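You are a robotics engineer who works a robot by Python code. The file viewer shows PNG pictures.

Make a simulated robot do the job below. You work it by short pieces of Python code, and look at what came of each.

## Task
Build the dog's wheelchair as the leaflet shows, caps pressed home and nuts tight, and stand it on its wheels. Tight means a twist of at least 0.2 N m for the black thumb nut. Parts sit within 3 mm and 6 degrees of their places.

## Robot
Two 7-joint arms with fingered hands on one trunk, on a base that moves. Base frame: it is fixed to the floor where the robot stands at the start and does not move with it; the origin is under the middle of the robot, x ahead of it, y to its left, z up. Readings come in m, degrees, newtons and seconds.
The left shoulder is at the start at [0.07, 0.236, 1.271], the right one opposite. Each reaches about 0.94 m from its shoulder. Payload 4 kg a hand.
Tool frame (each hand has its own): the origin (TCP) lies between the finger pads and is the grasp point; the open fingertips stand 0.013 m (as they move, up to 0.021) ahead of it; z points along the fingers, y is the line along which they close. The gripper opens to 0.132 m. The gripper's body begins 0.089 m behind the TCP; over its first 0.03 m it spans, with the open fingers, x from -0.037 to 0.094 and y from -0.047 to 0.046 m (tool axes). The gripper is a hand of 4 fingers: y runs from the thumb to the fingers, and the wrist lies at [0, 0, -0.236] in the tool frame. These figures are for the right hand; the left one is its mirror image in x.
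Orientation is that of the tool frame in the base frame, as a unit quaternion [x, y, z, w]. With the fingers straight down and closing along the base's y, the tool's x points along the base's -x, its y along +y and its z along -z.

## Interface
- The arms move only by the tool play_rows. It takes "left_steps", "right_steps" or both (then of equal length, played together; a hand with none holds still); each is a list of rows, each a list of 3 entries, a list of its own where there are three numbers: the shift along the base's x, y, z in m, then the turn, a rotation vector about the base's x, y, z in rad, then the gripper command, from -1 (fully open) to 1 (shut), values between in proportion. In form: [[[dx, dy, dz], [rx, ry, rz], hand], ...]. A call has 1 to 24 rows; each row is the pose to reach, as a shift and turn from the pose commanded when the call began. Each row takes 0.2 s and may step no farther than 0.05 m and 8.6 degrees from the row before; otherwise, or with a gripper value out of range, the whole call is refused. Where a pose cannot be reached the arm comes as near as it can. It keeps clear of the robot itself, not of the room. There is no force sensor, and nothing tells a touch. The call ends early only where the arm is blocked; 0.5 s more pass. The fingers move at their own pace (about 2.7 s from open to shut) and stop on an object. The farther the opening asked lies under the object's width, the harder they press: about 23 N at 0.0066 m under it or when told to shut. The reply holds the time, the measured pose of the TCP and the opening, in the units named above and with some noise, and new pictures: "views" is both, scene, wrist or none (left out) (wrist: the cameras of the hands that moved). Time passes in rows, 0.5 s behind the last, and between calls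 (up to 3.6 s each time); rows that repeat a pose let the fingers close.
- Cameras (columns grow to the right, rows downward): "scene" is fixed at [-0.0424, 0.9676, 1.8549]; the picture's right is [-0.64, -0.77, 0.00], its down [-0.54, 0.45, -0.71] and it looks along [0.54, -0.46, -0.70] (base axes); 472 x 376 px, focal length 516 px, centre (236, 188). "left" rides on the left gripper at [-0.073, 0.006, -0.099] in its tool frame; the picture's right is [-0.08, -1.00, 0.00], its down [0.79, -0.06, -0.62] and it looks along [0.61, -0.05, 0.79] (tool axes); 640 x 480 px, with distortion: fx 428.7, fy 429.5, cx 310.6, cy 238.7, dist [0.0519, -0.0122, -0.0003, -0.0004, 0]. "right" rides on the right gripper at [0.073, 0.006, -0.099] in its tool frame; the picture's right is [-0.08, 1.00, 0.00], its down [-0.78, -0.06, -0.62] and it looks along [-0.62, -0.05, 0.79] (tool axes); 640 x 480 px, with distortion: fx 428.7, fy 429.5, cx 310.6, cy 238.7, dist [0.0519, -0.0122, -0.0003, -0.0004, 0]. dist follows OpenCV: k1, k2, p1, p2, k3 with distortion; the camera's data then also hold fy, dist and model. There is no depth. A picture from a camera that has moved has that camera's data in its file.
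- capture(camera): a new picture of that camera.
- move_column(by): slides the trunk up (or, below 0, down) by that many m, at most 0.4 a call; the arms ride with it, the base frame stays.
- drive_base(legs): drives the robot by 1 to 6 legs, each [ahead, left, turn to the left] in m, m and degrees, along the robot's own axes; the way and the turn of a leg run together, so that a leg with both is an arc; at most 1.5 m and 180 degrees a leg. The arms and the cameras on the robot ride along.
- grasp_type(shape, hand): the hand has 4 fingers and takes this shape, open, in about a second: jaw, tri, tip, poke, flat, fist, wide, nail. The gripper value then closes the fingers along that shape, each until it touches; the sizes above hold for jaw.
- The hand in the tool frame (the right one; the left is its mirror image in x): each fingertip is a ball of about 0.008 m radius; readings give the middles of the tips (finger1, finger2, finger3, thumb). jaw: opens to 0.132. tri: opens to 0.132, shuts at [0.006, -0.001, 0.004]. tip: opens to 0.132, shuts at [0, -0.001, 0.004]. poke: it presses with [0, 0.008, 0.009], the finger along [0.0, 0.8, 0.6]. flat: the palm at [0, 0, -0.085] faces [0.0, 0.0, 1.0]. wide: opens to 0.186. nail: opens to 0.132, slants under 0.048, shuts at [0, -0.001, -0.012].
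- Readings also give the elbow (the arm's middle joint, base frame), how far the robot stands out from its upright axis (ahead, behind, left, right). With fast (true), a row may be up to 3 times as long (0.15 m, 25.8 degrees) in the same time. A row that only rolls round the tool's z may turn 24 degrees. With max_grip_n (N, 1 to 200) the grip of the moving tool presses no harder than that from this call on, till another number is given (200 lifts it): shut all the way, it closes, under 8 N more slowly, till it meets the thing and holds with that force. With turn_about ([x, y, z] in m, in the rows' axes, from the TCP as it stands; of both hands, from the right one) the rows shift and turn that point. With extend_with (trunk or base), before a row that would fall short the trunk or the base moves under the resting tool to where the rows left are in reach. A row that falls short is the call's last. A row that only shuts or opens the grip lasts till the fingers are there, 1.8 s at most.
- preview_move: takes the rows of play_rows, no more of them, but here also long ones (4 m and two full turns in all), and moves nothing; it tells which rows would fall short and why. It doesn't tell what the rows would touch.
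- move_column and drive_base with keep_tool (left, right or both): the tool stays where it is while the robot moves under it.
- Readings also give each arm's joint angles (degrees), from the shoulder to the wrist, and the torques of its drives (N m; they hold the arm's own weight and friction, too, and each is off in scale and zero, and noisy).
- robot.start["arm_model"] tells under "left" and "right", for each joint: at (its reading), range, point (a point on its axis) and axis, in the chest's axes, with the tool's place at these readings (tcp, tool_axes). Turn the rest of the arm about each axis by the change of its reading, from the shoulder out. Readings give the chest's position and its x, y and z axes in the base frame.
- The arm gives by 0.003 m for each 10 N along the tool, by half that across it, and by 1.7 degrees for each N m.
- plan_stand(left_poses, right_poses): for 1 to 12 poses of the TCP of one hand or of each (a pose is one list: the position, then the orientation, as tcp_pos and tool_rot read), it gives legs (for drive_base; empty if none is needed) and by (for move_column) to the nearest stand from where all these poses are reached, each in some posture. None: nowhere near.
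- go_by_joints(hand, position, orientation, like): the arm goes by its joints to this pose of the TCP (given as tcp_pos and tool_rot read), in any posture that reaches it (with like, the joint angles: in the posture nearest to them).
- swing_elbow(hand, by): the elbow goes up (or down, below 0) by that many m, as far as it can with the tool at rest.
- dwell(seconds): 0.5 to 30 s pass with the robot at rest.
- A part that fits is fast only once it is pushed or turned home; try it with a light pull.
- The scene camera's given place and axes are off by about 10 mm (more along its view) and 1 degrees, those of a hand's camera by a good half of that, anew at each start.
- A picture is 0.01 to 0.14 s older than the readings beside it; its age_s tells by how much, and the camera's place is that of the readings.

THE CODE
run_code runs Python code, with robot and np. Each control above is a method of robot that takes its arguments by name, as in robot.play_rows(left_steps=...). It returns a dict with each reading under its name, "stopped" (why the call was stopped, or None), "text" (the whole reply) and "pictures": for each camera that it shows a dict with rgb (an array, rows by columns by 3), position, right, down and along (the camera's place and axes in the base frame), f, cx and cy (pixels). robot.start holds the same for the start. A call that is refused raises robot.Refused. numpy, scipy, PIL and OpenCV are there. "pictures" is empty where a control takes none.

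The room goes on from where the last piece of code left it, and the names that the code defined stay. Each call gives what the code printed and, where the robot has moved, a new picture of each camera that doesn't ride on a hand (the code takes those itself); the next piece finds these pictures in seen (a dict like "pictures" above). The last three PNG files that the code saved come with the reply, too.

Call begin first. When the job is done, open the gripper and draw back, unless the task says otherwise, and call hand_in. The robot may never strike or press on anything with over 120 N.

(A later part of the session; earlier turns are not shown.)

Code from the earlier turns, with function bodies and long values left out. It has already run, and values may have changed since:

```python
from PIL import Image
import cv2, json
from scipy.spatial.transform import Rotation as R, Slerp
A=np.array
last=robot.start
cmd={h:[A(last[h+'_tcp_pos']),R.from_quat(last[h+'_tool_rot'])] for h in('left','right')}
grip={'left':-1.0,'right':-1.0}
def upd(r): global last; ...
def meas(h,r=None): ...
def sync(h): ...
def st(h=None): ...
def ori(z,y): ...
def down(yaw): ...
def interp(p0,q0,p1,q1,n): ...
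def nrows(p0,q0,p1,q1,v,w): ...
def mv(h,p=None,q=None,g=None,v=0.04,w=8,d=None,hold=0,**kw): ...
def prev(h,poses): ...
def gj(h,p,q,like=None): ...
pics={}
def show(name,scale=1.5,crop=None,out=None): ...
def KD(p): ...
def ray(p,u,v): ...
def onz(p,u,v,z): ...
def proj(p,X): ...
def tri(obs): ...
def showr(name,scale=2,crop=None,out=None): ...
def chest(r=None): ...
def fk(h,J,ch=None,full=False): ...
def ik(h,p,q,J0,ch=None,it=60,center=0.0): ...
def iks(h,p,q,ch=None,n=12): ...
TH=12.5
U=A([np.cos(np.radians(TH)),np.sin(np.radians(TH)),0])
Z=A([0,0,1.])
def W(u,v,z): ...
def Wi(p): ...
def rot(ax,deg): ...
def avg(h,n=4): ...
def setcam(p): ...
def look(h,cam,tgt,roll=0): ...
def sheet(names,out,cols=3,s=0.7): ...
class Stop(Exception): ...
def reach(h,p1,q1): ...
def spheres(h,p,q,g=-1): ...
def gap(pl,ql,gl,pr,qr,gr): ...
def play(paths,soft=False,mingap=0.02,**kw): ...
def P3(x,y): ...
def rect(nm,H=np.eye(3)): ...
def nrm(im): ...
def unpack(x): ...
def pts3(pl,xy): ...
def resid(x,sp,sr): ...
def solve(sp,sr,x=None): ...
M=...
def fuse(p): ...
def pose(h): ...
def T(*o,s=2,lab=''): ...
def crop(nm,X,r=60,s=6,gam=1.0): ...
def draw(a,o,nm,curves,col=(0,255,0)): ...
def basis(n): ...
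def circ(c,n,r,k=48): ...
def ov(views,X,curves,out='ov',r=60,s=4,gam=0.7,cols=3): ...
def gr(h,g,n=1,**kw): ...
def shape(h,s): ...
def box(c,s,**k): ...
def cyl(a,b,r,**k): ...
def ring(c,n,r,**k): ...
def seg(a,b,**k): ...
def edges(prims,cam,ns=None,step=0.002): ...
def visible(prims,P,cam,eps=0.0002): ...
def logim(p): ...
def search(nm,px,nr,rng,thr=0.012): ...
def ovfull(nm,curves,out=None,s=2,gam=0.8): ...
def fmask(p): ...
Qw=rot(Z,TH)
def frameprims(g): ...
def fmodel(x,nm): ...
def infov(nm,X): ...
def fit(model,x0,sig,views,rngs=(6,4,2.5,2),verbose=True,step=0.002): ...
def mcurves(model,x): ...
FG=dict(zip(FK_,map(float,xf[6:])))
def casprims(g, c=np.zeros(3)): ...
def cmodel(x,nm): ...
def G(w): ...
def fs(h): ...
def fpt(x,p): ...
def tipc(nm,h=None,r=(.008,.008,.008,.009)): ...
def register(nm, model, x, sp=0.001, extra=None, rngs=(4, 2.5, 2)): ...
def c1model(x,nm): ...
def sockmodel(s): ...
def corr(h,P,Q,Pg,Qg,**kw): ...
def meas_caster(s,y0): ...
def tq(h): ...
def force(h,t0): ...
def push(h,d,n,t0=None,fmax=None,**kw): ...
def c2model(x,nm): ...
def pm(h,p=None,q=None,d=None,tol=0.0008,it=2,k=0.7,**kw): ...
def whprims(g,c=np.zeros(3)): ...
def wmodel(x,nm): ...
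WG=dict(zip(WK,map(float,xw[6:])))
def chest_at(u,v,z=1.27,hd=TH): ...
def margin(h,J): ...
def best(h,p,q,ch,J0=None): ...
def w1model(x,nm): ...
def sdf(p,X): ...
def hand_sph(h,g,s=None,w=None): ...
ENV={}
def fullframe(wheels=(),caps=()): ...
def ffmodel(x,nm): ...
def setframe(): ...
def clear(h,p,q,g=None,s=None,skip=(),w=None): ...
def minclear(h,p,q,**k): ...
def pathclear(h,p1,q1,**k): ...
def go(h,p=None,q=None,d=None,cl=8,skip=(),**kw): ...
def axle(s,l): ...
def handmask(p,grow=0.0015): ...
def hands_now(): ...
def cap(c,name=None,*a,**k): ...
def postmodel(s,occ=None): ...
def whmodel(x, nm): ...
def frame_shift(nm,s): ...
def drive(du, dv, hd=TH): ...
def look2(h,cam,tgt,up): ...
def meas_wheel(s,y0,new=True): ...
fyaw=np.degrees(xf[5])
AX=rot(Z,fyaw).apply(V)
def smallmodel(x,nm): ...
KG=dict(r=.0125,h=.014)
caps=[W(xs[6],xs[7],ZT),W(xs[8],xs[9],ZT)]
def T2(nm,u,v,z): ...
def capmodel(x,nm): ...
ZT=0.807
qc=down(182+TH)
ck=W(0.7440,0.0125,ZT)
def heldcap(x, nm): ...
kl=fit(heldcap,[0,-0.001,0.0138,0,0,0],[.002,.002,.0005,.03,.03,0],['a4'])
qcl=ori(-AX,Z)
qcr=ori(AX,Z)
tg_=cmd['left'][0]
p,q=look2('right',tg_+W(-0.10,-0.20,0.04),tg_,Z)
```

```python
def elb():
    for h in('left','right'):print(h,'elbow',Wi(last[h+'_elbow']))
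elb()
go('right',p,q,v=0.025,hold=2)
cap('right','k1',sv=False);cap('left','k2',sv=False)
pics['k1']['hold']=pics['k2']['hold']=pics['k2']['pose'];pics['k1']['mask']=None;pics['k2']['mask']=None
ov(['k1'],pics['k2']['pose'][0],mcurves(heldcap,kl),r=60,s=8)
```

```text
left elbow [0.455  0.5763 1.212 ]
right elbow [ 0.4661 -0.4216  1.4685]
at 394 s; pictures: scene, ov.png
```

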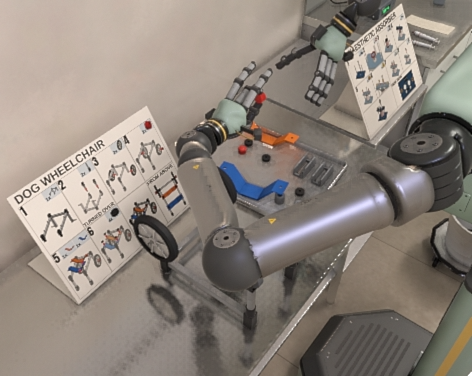

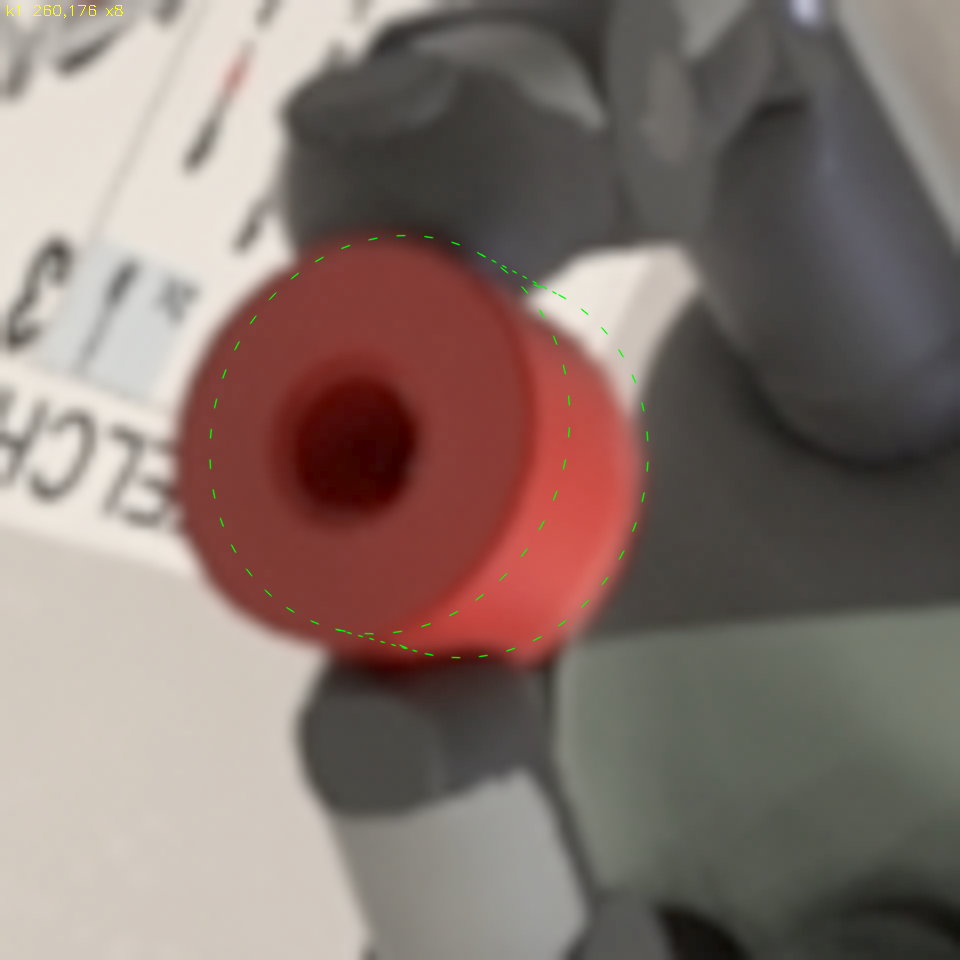

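```python
def heldcap2(x,nm):
    P,Q=pics[nm]['hold'];r,h1,r2,h2,rb=x[6:11]
    pr=[cyl([0,0,0],[0,0,-h1],r),cyl([0,0,-h1],[0,0,-h2],r2,ends=(0,1)),ring([0,0,-0.0013],[0,0,1],rb)]
    if nm!='k1':pr=pr[:2]
    return pr,P+Q.apply(x[:3]),Q*R.from_rotvec(x[3:6])
def ballmask(p,h,P,Q,tips,g=0.0005):
    m=np.zeros((480,640),np.uint8)
    for t,r in((tips[1],.008),(tips[3],.009)):
        c=P+Q.apply(A(t)+[0,np.sign(t[1])*0.002,0]);cv2.fillPoly(m,[proj(p,circ(c,c-p['position'],r+g,16)).round().astype(np.int32)],1)
    return m>0
for n in('k1','k2'):pics[n]['mask']=ballmask(pics[n],'left',*pics['k2']['pose'],pics['k2']['tips'])
k0=A([-0.001,-0.001,0.015,0,0,0,.0125,.0125,.012,.017,.004])
kl=fit(heldcap2,k0,[.002,.002,.002,.02,.02,0,.0002,.001,.001,.002,.0005],['k1','k2'],rngs=(8,6,4,2.5,2),step=0.001);print(kl)
ov(['k1','k2'],pics['k2']['pose'][0]+qcl.apply([0,0,0.007]),lambda n:mcurves(heldcap2,kl)(n)+[circ(c,c-pics[n]['position'],r) for c,r in zip(pics['k2']['pose'][0]+pics['k2']['pose'][1].apply(pics['k2']['tips'][[1,3]]),(.008,.009))],r=70,s=5)
```

```text
[('k1', 68, 0.8), ('k2', 59, 0.42)]
[ 0.0014 -0.001   0.0154 -0.0034  0.0029  0.      0.0126  0.0122  0.0131  0.0155  0.004 ]
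at 394 s; pictures: ov.png
```

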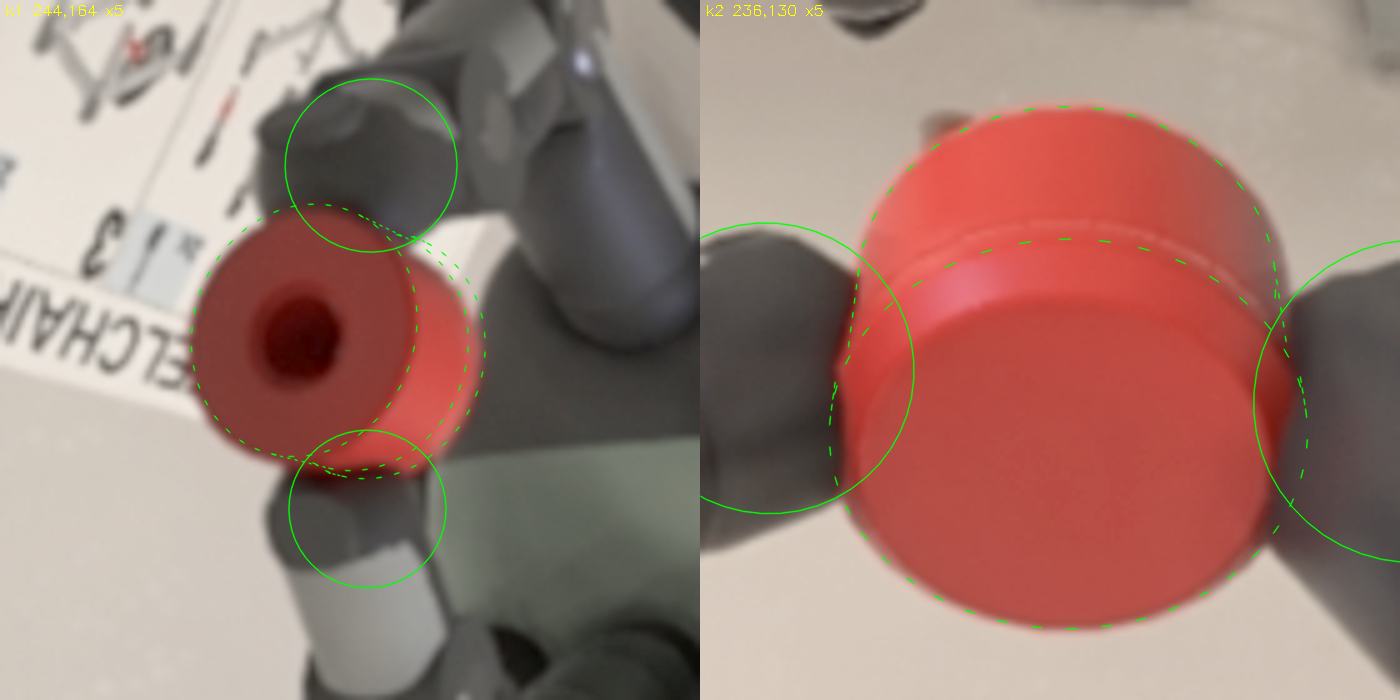

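```python
KG=dict(r=.0125,h=.016)
go('right',W(0.66,-0.08,1.14),down(170+TH))
go('left',W(0.72,0.30,1.16))
drive(0.22,0.19)
r=upd(robot.move_column(by=-0.05));fs('left');fs('right');elb();st()
shape('right','tip');gr('right',G(0.038))
for yaw in(170,180,190,200):
    print(yaw,{k:round(v*1000) for k,v in clear('right',caps[1]+[0,0,.0135],down(yaw+TH)).items() if v<0.03},reach('right',caps[1]+[0,0,.0135],down(yaw+TH)))
```

```text
stopped None base [0.2217 0.1815] 12.9
left elbow [0.3751 0.7555 1.1934]
right elbow [ 0.5098 -0.1901  1.462 ]
left t 401.0 p [0.6088 0.5891 1.1125] dp [1.2233 0.9641 0.2485] dr [-0.08 -0.07  0.05] w 0.0221 J [65.1, 79.7, -77.0, 97.5, -7.6, 72.1, 70.3]
right t 401.0 p [0.634  0.205  1.0909] dp [ 0.0462  0.1649 -0.2726] dr [-0.02  0.04  0.03] w 0.1313 J [139.8, 27.9, -118.4, 118.5, -66.9, 36.5, 7.3]
170 {'table': 6, 'tray': 0, 'blue': 11, 'nut1': 10, 'nut2': 18, 'cap1': 6} (True, 'every row is in reach')
180 {'table': 6, 'tray': 0, 'blue': 27, 'nut1': 9, 'nut2': 22, 'cap1': 6} (True, 'every row is in reach')
190 {'table': 6, 'tray': 0, 'nut1': 13, 'nut2': 25, 'cap1': 6} (True, 'every row is in reach')
200 {'table': 6, 'tray': 0, 'orange': 14, 'nut1': 8, 'nut2': 21, 'cap1': 6} (True, 'every row is in reach')
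at 405 s; pictures: scene
```

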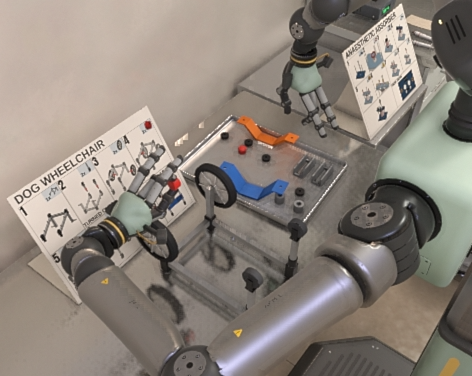

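```python
qc2=down(190+TH)
go('right',caps[1]+[0,0,.14],qc2)
pm('right',caps[1]+[0,0,.055],qc2,v=0.025)
cap('right','a1',sv=False)
def capprims(): return [cyl([0,0,0],[0,0,0.0115],KG['r']),cyl([0,0,0.0115],[0,0,KG['h']],0.0113,ends=(0,1))]
def capmodel(x,nm): return capprims(),W(*x[:3]),Qw
k2=fit(capmodel,Wi(caps[1]),[.002,.002,0.0005],['a1']);print(k2,Wi(caps[1]))
ovfull('a1',mcurves(capmodel,k2)('a1')+tipc('a1'));elb()
```

```text
right at [ 0.8774 -0.0113  0.8627] err [-0.2 -0.2  0.2] [ 0.12  0.27 -0.07] J [101.1, 17.9, -126.2, 64.7, -63.9, 23.3, -50.8]
[('a1', 92, 0.72)]
[ 0.8779 -0.0119  0.8076] [ 0.8776 -0.0111  0.8075]
left elbow [0.3719 0.7563 1.1957]
right elbow [ 0.6263 -0.1311  1.2737]
at 409 s; pictures: scene, o_a1.png
```

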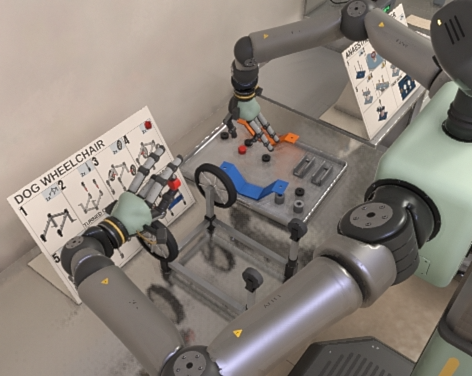

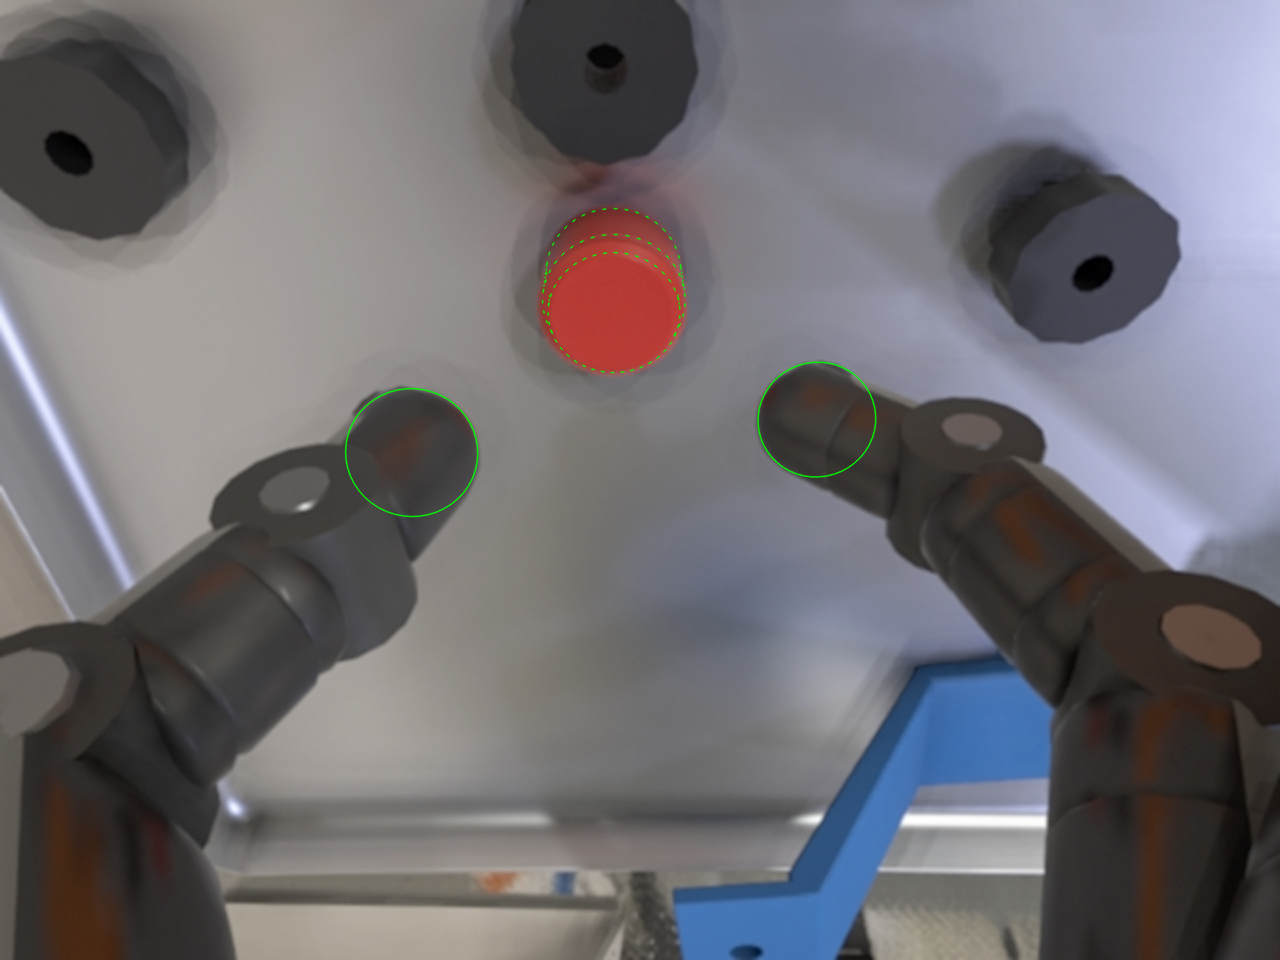

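```python
def servo(h,model,X0,zoff,q,name='a2',cl=1,yoff=-0.0007,skip=()):
    # look from here, then move so that the thing's axis passes through the pinch
    cap(h,name,sv=False);k=fit(model,Wi(X0),[.002,.002,0.0002],[name],verbose=False);X=W(*k);P,Q=pics[name]['pose']
    d=X+[0,0,zoff]-q.apply([0,yoff,0])-P;print('thing',k,'in tool',(Q.inv().apply(X-P)*1000).round(1),'move',(Wi(d)*1000).round(1))
    dq=q*Q.inv();mv(h,cmd[h][0]+d,dq*cmd[h][1],v=0.004,hold=1);return X
ck=W(k2[0],k2[1],ZT)
go('right',ck+[0,0,.028],qc2,v=0.012,cl=2)
servo('right',capmodel,ck,0.018,qc2)
servo('right',capmodel,ck,0.0138,qc2)
cap('right','a2',sv=False);print(Wi(pics['a2']['pose'][0]))
print(gr('right',G(0.027)));print(gr('right',G(0.017)),A(last['right_fingertips']))
cap('right','a3',sv=False)
mv('right',d=[0,0,0.04],v=0.008);del ENV['cap1']
print(gr('right',1.0),A(last['right_fingertips']))
cap('right','a4',sv=False)
def heldcap(x,nm):
    P,Q=pics[nm]['hold']
    return [cyl([0,0,0],[0,0,-.0115],KG['r']),cyl([0,0,-.0115],[0,0,-KG['h']],.0113,ends=(0,1))],P+Q.apply(x[:3]),Q*R.from_rotvec(x[3:6])
def inhand(h,name):
    cap(h,name,sv=False);p=pics[name];p['hold']=p['pose'];p['mask']=ballmask(p,h,*p['pose'],p['tips'])
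    k=fit(heldcap,[0,-0.001,0.014,0,0,0],[.002,.002,.0005,.02,.02,0],[name],step=0.001);print(h,'cap in hand',(k[:3]*1000).round(1),np.degrees(k[3:]).round(1));return k
kr=inhand('right','a4');kl=inhand('left','a5')
a,o=crop('a4',(310,205),80,4);draw(a,o,'a4',mcurves(heldcap,kr)('a4'));b,o=crop('a5',(310,205),80,4);draw(b,o,'a5',mcurves(heldcap,kl)('a5'));Image.fromarray(np.hstack([a,b])).save('ov.png')
sheet(['a2','a3'],'sheet',2,1)
```

```text
thing [ 0.8779 -0.0128  0.807 ] in tool [-0.4  0.5 27. ] move [-1.4  0.3 -9. ]
thing [ 0.8787 -0.0114  0.807 ] in tool [ 0.  -0.5 18.1] move [-0.2 -0.1 -4.3]
[ 0.876  -0.0115  0.8208]
0.0262
0.0219 [[ 0.0224  0.0803  0.0024]
 [ 0.0004  0.0176  0.0042]
 [-0.0232  0.0838  0.0014]
 [ 0.0006 -0.0205  0.0037]]
0.0217 [[ 0.0232  0.0775  0.0035]
 [ 0.0004  0.0176  0.0042]
 [-0.0237  0.0774  0.0039]
 [-0.0004 -0.0188  0.0035]]
[('a4', 73, 0.38)]
right cap in hand [ 0.1  0.3 13.7] [-0.1  0.4  0. ]
[('a5', 63, 1.13)]
left cap in hand [ 1.2 -0.6 13.8] [ 0.  -0.3  0. ]
at 419 s; pictures: scene, ov.png, sheet.png
```

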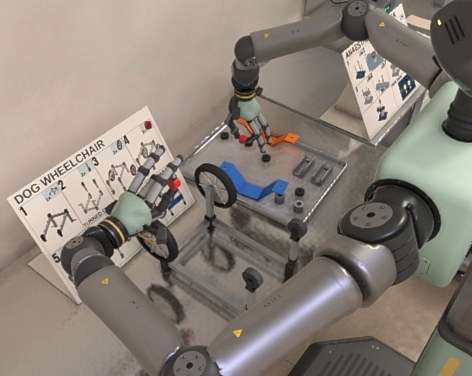

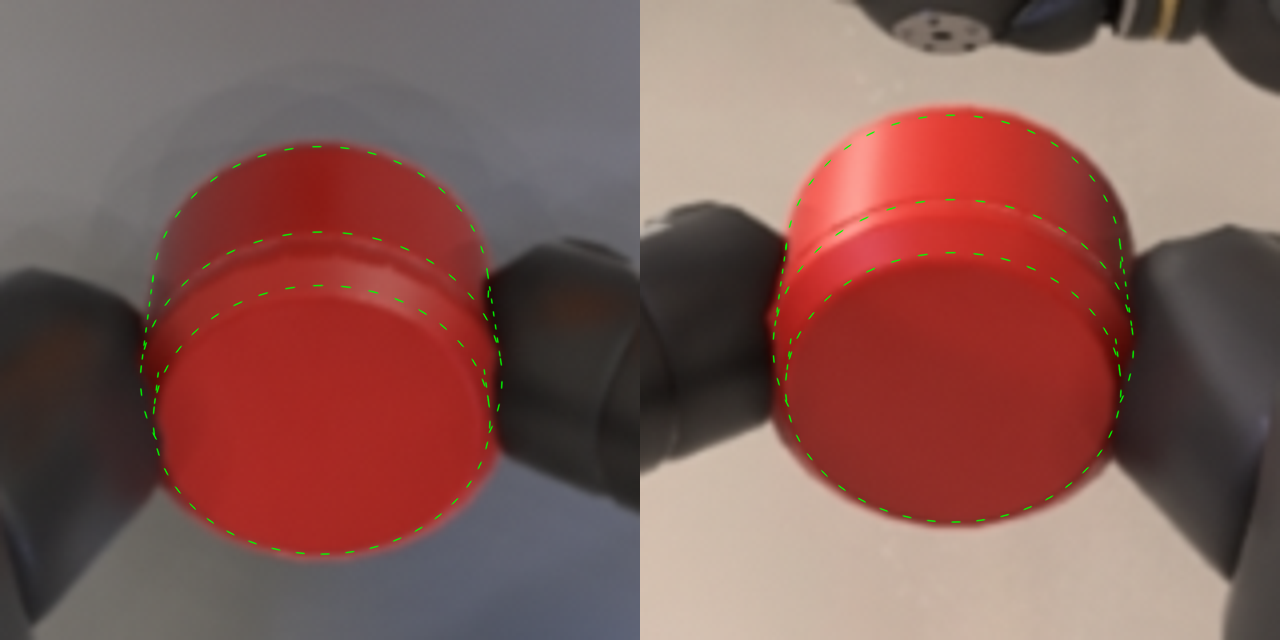

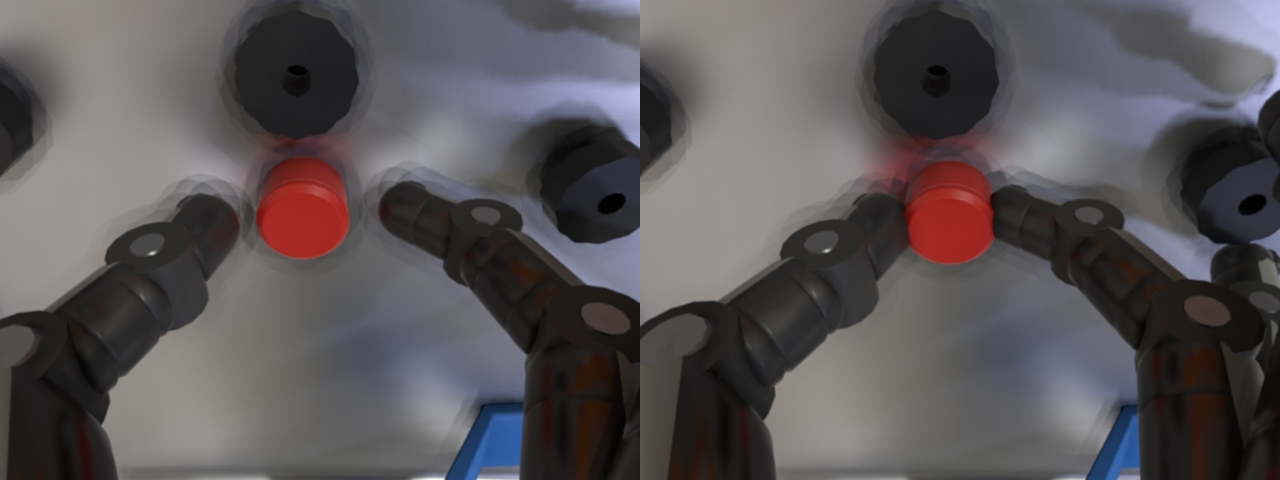

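```python
go('right',d=[0,0,0.10],v=0.03)
go('right',W(0.76,-0.04,1.06),rot(U,40)*down(150+TH),v=0.03,w=6)
go('right',W(0.76,-0.02,1.08),qcr,v=0.03,w=6)
elb();st('right')
drive(0.19,0.367)
elb()
def capgoal(s,gapv,k,q): return axle(s,FG['axl']+gapv)-q.apply(k[:3])
pr_=capgoal(-1,0.03,kr,qcr);pl_=capgoal(1,0.03,kl,qcl)
print(reach('right',pr_,qcr),pathclear('right',pr_,qcr),reach('left',pl_,qcl),pathclear('left',pl_,qcl),Wi(cmd['right'][0]),Wi(cmd['left'][0]))
```

```text
left elbow [0.3736 0.7556 1.1933]
right elbow [ 0.4281 -0.3623  1.1441]
right t 426.3 p [0.748  0.1455 1.0793] dp [ 1.6862  0.5318 -0.7   ] dr [ 0.28 -0.29 -0.01] w 0.0217 J [53.4, 67.4, -59.5, 91.7, -28.2, 66.1, 55.3]
stopped None base [0.1903 0.3652] 12.8
left elbow [0.3427 0.9404 1.1971]
right elbow [ 0.3993 -0.1751  1.1436]
(True, 'every row is in reach') ('blue', np.float64(22.3)) (True, 'every row is in reach') ('frame', np.float64(31.0)) [0.7317 0.1652 1.0786] [0.6913 0.6274 1.1116]
at 428 s; pictures: scene
```

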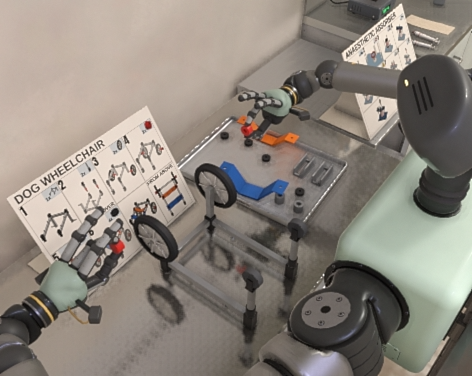

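```python
def armclear(h,p,q,J0=None):
    J,e=ik(h,p,q,last[h+'_joint angles'] if J0 is None else J0);_,_,pts,_=fk(h,J,None,True)
    X=np.vstack([np.linspace(pts[2],pts[3],6),np.linspace(pts[3],pts[4],8),np.linspace(pts[4],pts[5],3)]);r=np.r_[[.07]*6,np.linspace(.07,.05,8),[.05]*3];out={}
    for k,(pr,P,Q) in ENV.items():
        Xl=Q.inv().apply(X-P);out[k]=min((sdf(a,Xl)-r).min() for a in pr)
    n=min(out,key=out.get);return n,round(out[n]*1000),Wi(pts[3]).round(2),Wi(pts[4]).round(2)
print(armclear('right',pr_,qcr),armclear('left',pl_,qcl))
pm('right',pr_,qcr,v=0.02,it=1);pm('left',pl_,qcl,v=0.02,it=1);elb()
cap('right','b2',2);cap('left','b1',2)
```

```text
('orange', 48, array([ 0.46, -0.13,  1.1 ]), array([ 0.72, -0.07,  1.  ])) ('table', 88, array([0.45, 0.87, 1.11]), array([0.69, 0.81, 0.98]))
right at [0.7625 0.1923 0.9377] err [ 1.5 -0.3 -0.6] [-0.01  0.1   0.03] J [54.4, 53.2, -74.7, 71.8, -28.3, 70.4, 39.8]
left at [0.7593 0.5443 0.9397] err [1.6 1.2 0.4] [ 0.09 -0.01 -0.04] J [58.3, 55.3, -85.5, 75.2, -7.4, 69.7, 54.8]
left elbow [0.4518 0.8713 1.1109]
right elbow [ 0.4557 -0.1256  1.1   ]
at 435 s; pictures: scene, b2.png, b1.png
```

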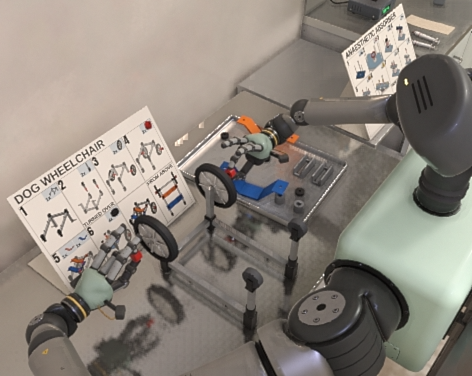

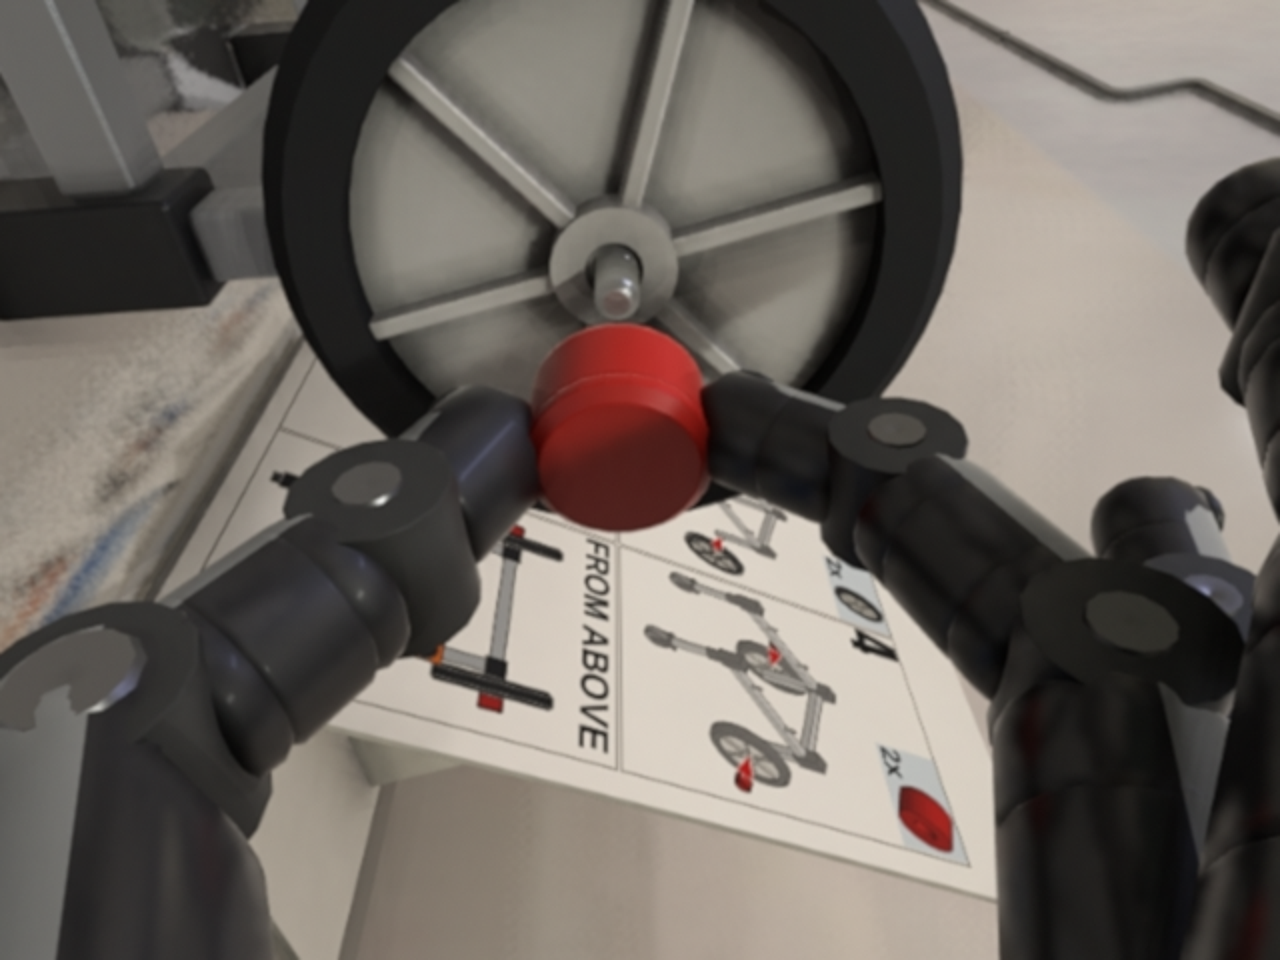

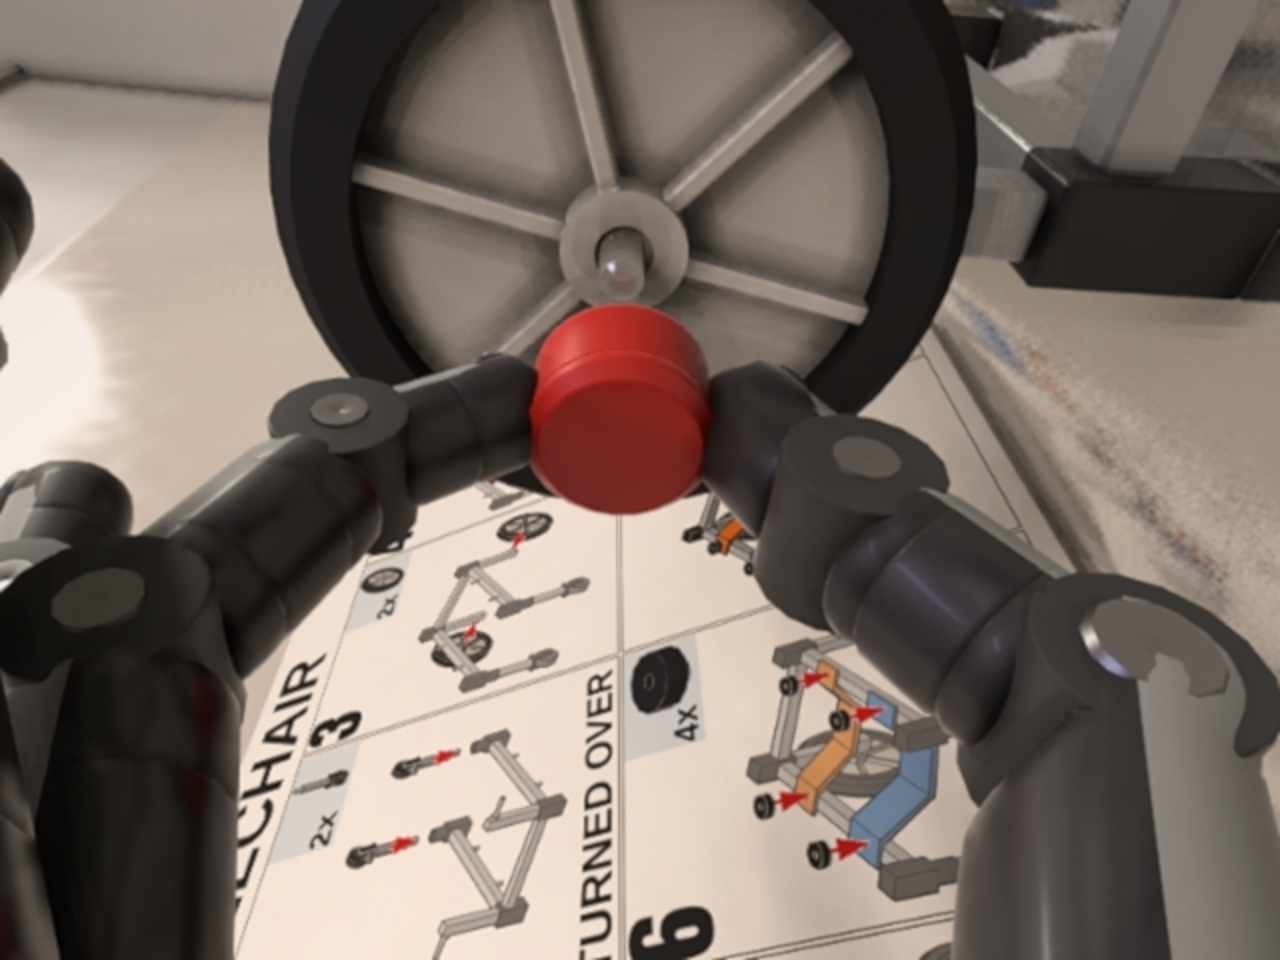

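```python
KH={'left':kl,'right':kr};SS={'left':1,'right':-1}
def hubmodel(s):
    def m(x,nm):
        # origin: middle of the hub's outer face; y outward
        Y=A([0,s*1.,0]);c=-Y*.011
        pr=[cyl(c-Y*WG['tt']/2,c+Y*WG['tt']/2,WG['R']),cyl(c,c+Y*.011,WG['hr'],ends=(0,1)),ring(c+Y*.011,Y,WG['Rs']),ring(c+Y*.011,Y,WG['Ri']),cyl([0,0,0],Y*.013,.0042,hide=True)]
        return pr,W(*x[:3]),Qw*rot(Z,fyaw)*R.from_rotvec(x[3:6])
    return m
def meas_cap(h,name):
    s=SS[h];p=cap(h,name,sv=False);P,Q=p['pose'];p['hold']=p['pose'];hm=p['mask']
    p['mask']=ballmask(p,h,P,Q,p['tips'])
    k=fit(heldcap,KH[h],[.001,.001,.0003,.01,.01,0],[name],step=0.001,verbose=False)
    m=np.zeros((480,640),np.uint8);c=P+Q.apply(k[:3])
    cv2.fillConvexPoly(m,cv2.convexHull(proj(p,np.vstack([circ(c+Q.apply([0,0,z]),Q.apply([0,0,1]),.0135) for z in(0.001,-.016)])).round().astype(np.int32)),1)
    p['mask']=hm|(m>0)
    y=fit(hubmodel(s),np.r_[Wi(axle(s,FG['coll']+.022)),0,0,0],[.002,.002,.002,.005,0,.005],[name],rngs=(8,6,4,2.5,2),step=0.001,verbose=False)
    hub=W(*y[:3]);e=rot(Z,-fyaw).apply(Wi(c-hub))
    print(h,'cap in hand',(k[:3]*1000).round(1),'cap face - hub face',(e*1000).round(2),'hub - model',(Wi(hub-axle(s,FG['coll']+.022))*1000).round(1),'tilt',np.degrees(y[3:]).round(2))
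    a,o=crop(name,(310,170),110,3,0.8);draw(a,o,name,mcurves(heldcap,k)(name)+mcurves(hubmodel(s),y)(name)+[circ(hub+s*AX*.013,AX,.004)]);meas_cap.im[h]=a
    if len(meas_cap.im)==2:Image.fromarray(np.hstack([meas_cap.im['left'],meas_cap.im['right']])).save('ov.png')
    return c,hub
meas_cap.im={}
ML=meas_cap('left','b1');MR=meas_cap('right','b2')
```

```text
left cap in hand [ 1.6 -1.1 13.7] cap face - hub face [ 2.39 41.25  0.87] hub - model [-0.4  3.  -0.9] tilt [ 0.01  0.   -0.01]
right cap in hand [-0.7 -0.2 13.7] cap face - hub face [  1.86 -42.2    0.32] hub - model [ 0.7 -1.6 -1.2] tilt [ 0.01  0.   -0.02]
at 435 s; pictures: ov.png
```

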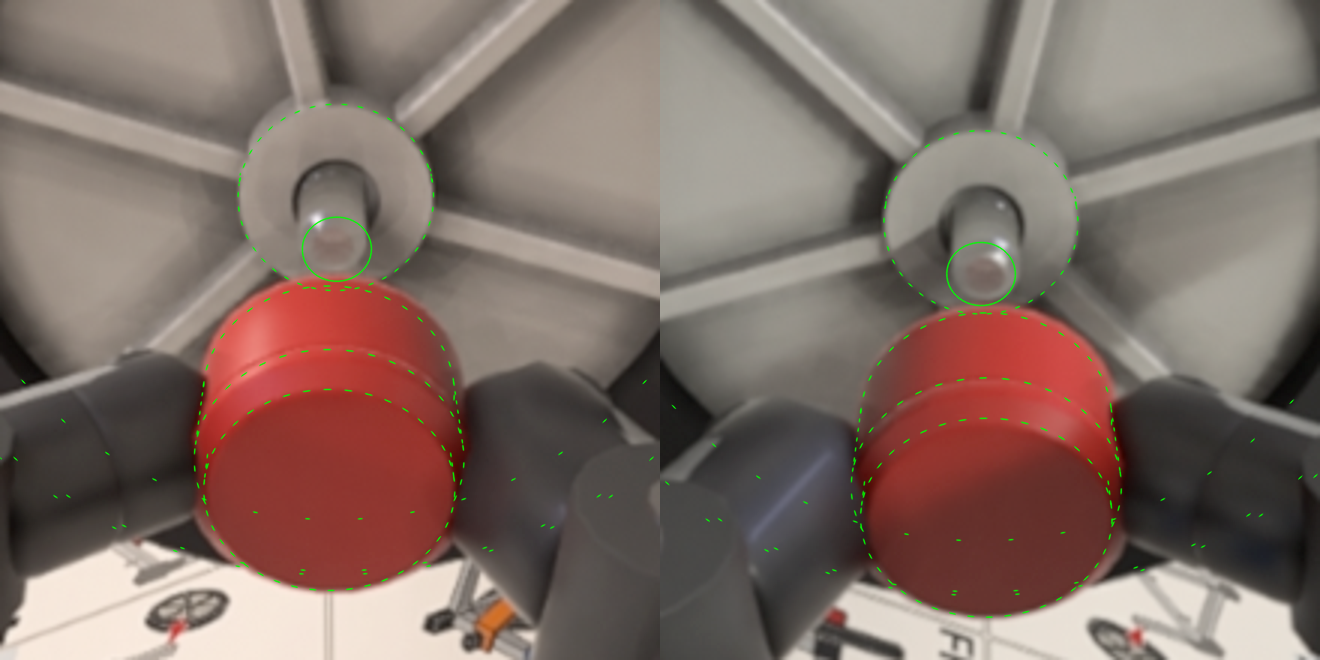

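```python
def heldcap(x,nm):
    P,Q=pics[nm]['hold'];h1,h2=x[6:8]
    return [cyl([0,0,0],[0,0,-h1],KG['r']),cyl([0,0,-h1],[0,0,-h2],.0113,ends=(0,1))],P+Q.apply(x[:3]),Q*R.from_rotvec(x[3:6])
KH={'left':A([0.0003,-0.001,0.0139,0,0,0,.013,.018]),'right':A([0.0003,-0.0002,0.0138,0,0,0,.013,.018])}
import inspect
def meas_cap(h,name):
    s=SS[h];p=cap(h,name,sv=False);P,Q=p['pose'];p['hold']=p['pose'];hm=p['mask']
    p['mask']=ballmask(p,h,P,Q,p['tips'])
    k=fit(heldcap,KH[h],[.001,.001,.0001,.005,.005,0,.002,.002],[name],step=0.001,verbose=False)
    m=np.zeros((480,640),np.uint8);c=P+Q.apply(k[:3])
    cv2.fillConvexPoly(m,cv2.convexHull(proj(p,np.vstack([circ(c+Q.apply([0,0,z]),Q.apply([0,0,1]),.0135) for z in(0.001,-.018)])).round().astype(np.int32)),1)
    p['mask']=hm|(m>0)
    y=fit(hubmodel(s),np.r_[Wi(HUB[h]),0,0,0],[.002,.002,.002,.005,0,.005],[name],rngs=(8,6,4,2.5,2),step=0.001,verbose=False)
    hub=W(*y[:3]);HUB[h]=hub;e=rot(Z,-fyaw).apply(Wi(c-hub))
    print(h,'cap in hand',(k[[0,1,2,6,7]]*1000).round(1),'cap face - hub face',(e*1000).round(2),'hub - model',(Wi(hub-axle(s,FG['coll']+.022))*1000).round(1))
    a,o=crop(name,(310,180),110,3,0.8);draw(a,o,name,mcurves(heldcap,k)(name)+mcurves(hubmodel(s),y)(name));meas_cap.im[h]=a
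    if len(meas_cap.im)==2:Image.fromarray(np.hstack([meas_cap.im['left'],meas_cap.im['right']])).save('ov.png')
    return c,hub
meas_cap.im={};HUB={'left':ML[1],'right':MR[1]};NM={'left':'b1','right':'b2'}
def mv2(dl,dr,v=0.003,hold=1,**kw):
    n=max(1,int(np.ceil(max(np.linalg.norm(dl),np.linalg.norm(dr))/v)))
    P={h:[(cmd[h][0]+A(d)*min(i,n)/n,cmd[h][1],grip[h]) for i in range(1,n+1+hold)] for h,d in(('left',dl),('right',dr))}
    return play(P,**kw)
def both(gapv,gain=1.0):
    D={}
    for h in('left','right'):
        c,hub=M[h];d=hub+[0,0,0.0004]+SS[h]*AX*gapv-c;ax=AX*(d@AX);D[h]=ax+(d-ax)*gain
    mv2(D['left'],D['right'],hold=2)
    for h in('left','right'):M[h]=meas_cap(h,NM[h])
M={h:meas_cap(h,NM[h]) for h in('left','right')}
both(0.022);both(0.016,0.7)
```

```text
left cap in hand [ 0.5 -1.3 13.9 12.9 17.7] cap face - hub face [ 1.27 40.99  0.6 ] hub - model [-0.4  3.1 -0.9]
right cap in hand [ 0.2  0.1 13.8 13.4 17.2] cap face - hub face [  1.01 -42.07   0.61] hub - model [ 0.8 -1.6 -1.2]
left cap in hand [ 0.5 -1.1 13.9 13.  18.3] cap face - hub face [-1.19 21.2   0.01] hub - model [-0.9  3.  -0.1]
right cap in hand [ 0.2 -0.4 13.8 13.6 18.3] cap face - hub face [ -0.4  -21.25   0.8 ] hub - model [ 0.6 -2.4 -0.4]
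left cap in hand [ 1.  -1.3 13.9 12.  17.1] cap face - hub face [-0.5  15.87 -0.06] hub - model [-1.1  2.5 -1.3]
right cap in hand [ 0.2 -0.4 13.8 13.7 17.4] cap face - hub face [ -0.03 -16.14  -0.01] hub - model [ 0.1 -2.  -0.1]
at 438 s; pictures: scene, ov.png
```

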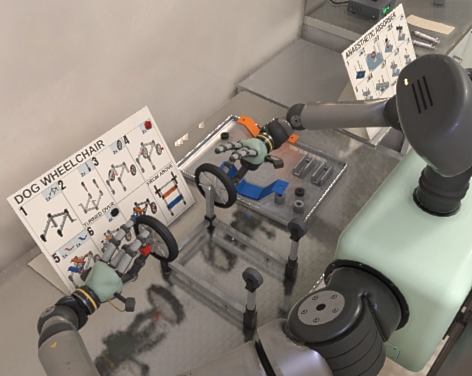

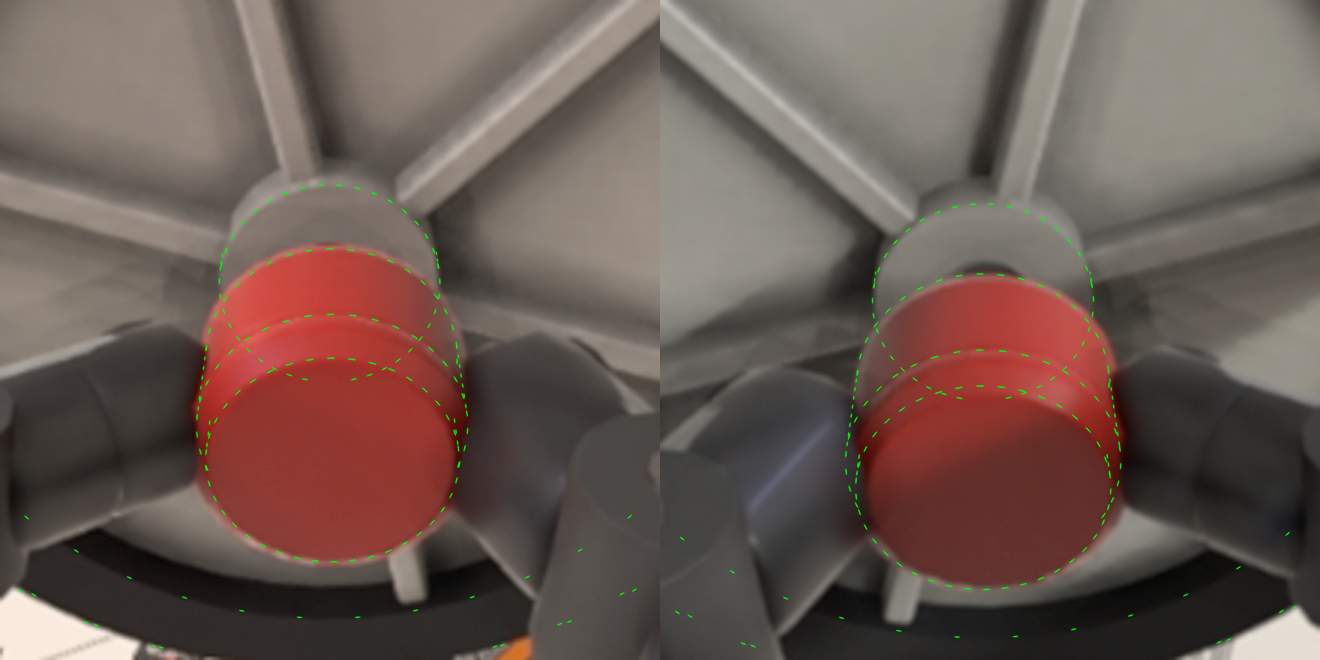

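```python
mv2(-AX*0.001+W(0.0003,0,0.0003),AX*0.001+W(0,0,0.0003))
T0={h:tq(h) for h in('left','right')}
def squeeze(step,n,fmax):
    for i in range(n):
        mv2(-AX*step,AX*step,hold=0)
        F={h:force(h,T0[h]) for h in T0};pl,pr=pose('left')[0],pose('right')[0]
        print(i,'span',round((pl-pr)@AX*1000,1),'cmd',round((cmd['left'][0]-cmd['right'][0])@AX*1000,1),'FL',F['left'].round(1),'FR',F['right'].round(1),last['left_gripper_width'],last['right_gripper_width'])
        if (F['right'][1]-F['left'][1])/2>fmax:break
squeeze(0.002,7,6)
M={h:meas_cap(h,NM[h]) for h in('left','right')}
```

```text
0 span 294.9 cmd 295.0 FL [-0.4  0.7  0.5] FR [-0.1 -0.4  0.3] 0.0219 0.022
1 span 292.5 cmd 291.0 FL [-0.6  0.2 -0.3] FR [0.4 0.7 0.1] 0.0219 0.022
2 span 288.5 cmd 287.0 FL [-0.6  0.3 -0.3] FR [ 0.2  0.3 -0.1] 0.0219 0.022
3 span 286.0 cmd 283.0 FL [-1.  -1.8 -1.1] FR [-0.7 -0.6 -0.5] 0.0219 0.022
4 span 281.0 cmd 279.0 FL [-1.3 -2.6 -1.5] FR [-0.2 -0.7  0. ] 0.0219 0.022
5 span 276.8 cmd 275.0 FL [-0.5 -2.7 -1. ] FR [ 0.5 -0.3  0.8] 0.0219 0.0219
6 span 273.1 cmd 271.0 FL [-1.2 -2.7 -3.1] FR [2.3 2.7 0.2] 0.0219 0.0219
left cap in hand [-0.1 -1.  13.9 14.8 19. ] cap face - hub face [-1.13  4.24 -0.03] hub - model [-0.1 -0.3 -0.7]
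right cap in hand [-0.5 -0.4 13.8 12.5 17.6] cap face - hub face [ 0.44 -0.41  0.22] hub - model [-0.3 -4.1 -0.8]
at 443 s; pictures: scene, ov.png
```

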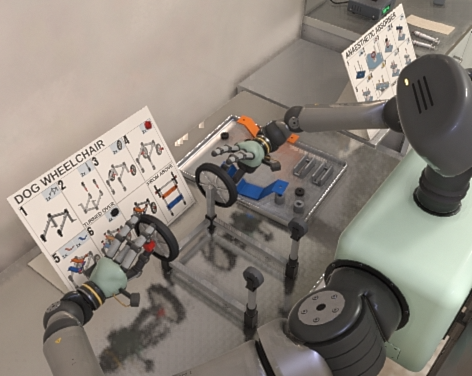

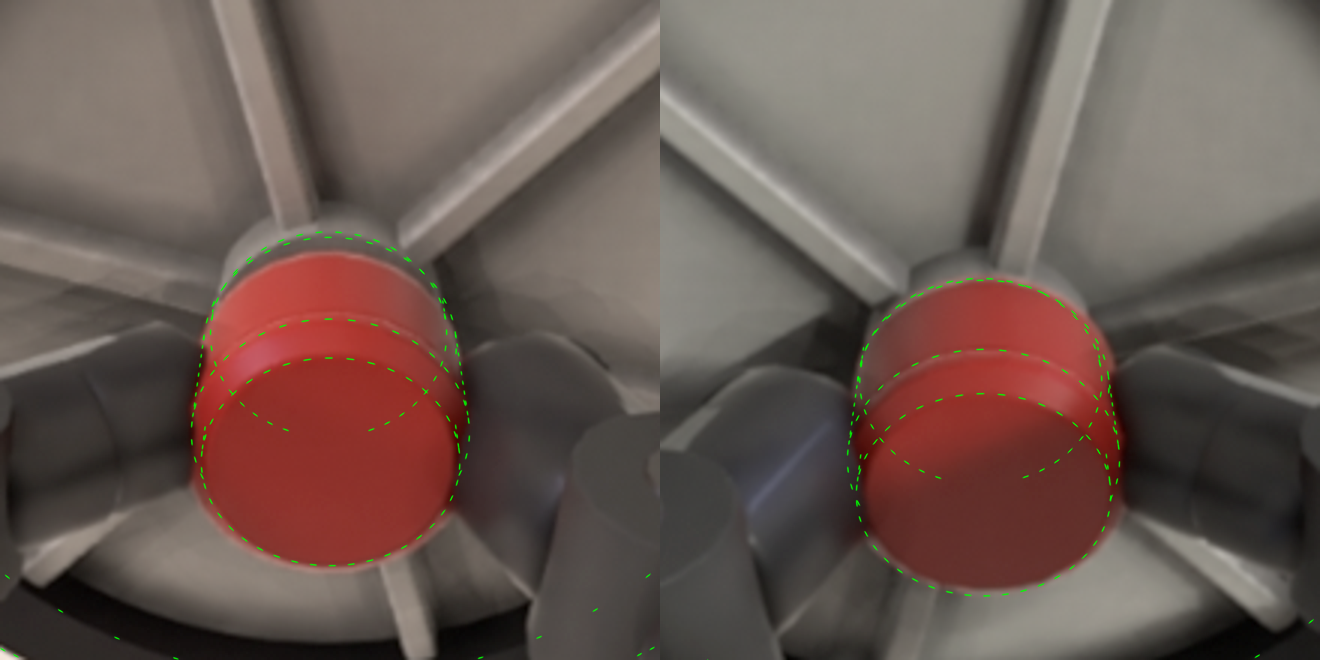

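```python
squeeze(0.001,14,16)
M={h:meas_cap(h,NM[h]) for h in('left','right')}
print(A(last['left_fingertips']),A(last['right_fingertips']))
```

```text
0 span 272.5 cmd 269.0 FL [-0.5 -2.2 -2.8] FR [-0.   1.9  0.7] 0.0219 0.0219
1 span 270.4 cmd 267.0 FL [-1.9 -2.3 -3.1] FR [-1.6  4.2  0.4] 0.0219 0.0219
2 span 268.1 cmd 265.0 FL [ 0.7 -1.9 -2.8] FR [-1.4  3.7  0.4] 0.0219 0.0219
3 span 267.3 cmd 263.0 FL [ 0.4 -2.6 -3.6] FR [-1.7  4.6  0.8] 0.022 0.0219
4 span 266.3 cmd 261.0 FL [-1.6 -4.1 -3.2] FR [-0.1  6.8  0.9] 0.0223 0.022
5 span 265.5 cmd 259.0 FL [-0.3 -6.  -3.2] FR [-1.5  8.1 -1.3] 0.0223 0.0218
6 span 264.8 cmd 257.0 FL [ 1.6 -7.8 -3.5] FR [ 0.9 11.   0.1] 0.0224 0.0218
7 span 264.5 cmd 255.0 FL [-0.3 -8.6 -3.6] FR [ 1.8 12.5 -1.5] 0.0224 0.0224
8 span 264.2 cmd 253.0 FL [  0.5 -12.   -3.8] FR [ 0.8 11.4 -1.3] 0.0222 0.0224
9 span 263.7 cmd 251.0 FL [ -0.8 -13.8  -4.1] FR [ 0.3 15.1 -1.5] 0.0226 0.0225
10 span 263.6 cmd 249.0 FL [ -0.4 -13.6  -1.9] FR [ 0.5 15.2 -2.5] 0.0226 0.0224
11 span 264.2 cmd 247.0 FL [  1.9 -16.7  -2.5] FR [-0.  16.3 -1.9] 0.0226 0.0224
left cap in hand [ 1.3 -0.9 13.9 13.6 18.9] cap face - hub face [ 0.8  -2.98  0.22] hub - model [-1.6  2.8 -1. ]
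right cap in hand [-0.9 -0.3 13.8 14.  18.7] cap face - hub face [1.08 1.57 0.08] hub - model [ 1.5 -1.2 -0.7]
[[-0.0233  0.0769  0.0036]
 [-0.0002  0.0161  0.0031]
 [ 0.0228  0.0778  0.0028]
 [ 0.0004 -0.0201  0.0028]] [[ 0.0232  0.0775  0.0035]
 [ 0.      0.0175  0.004 ]
 [-0.0237  0.0774  0.0039]
 [ 0.0002 -0.0179  0.0016]]
at 448 s; pictures: scene, ov.png
```

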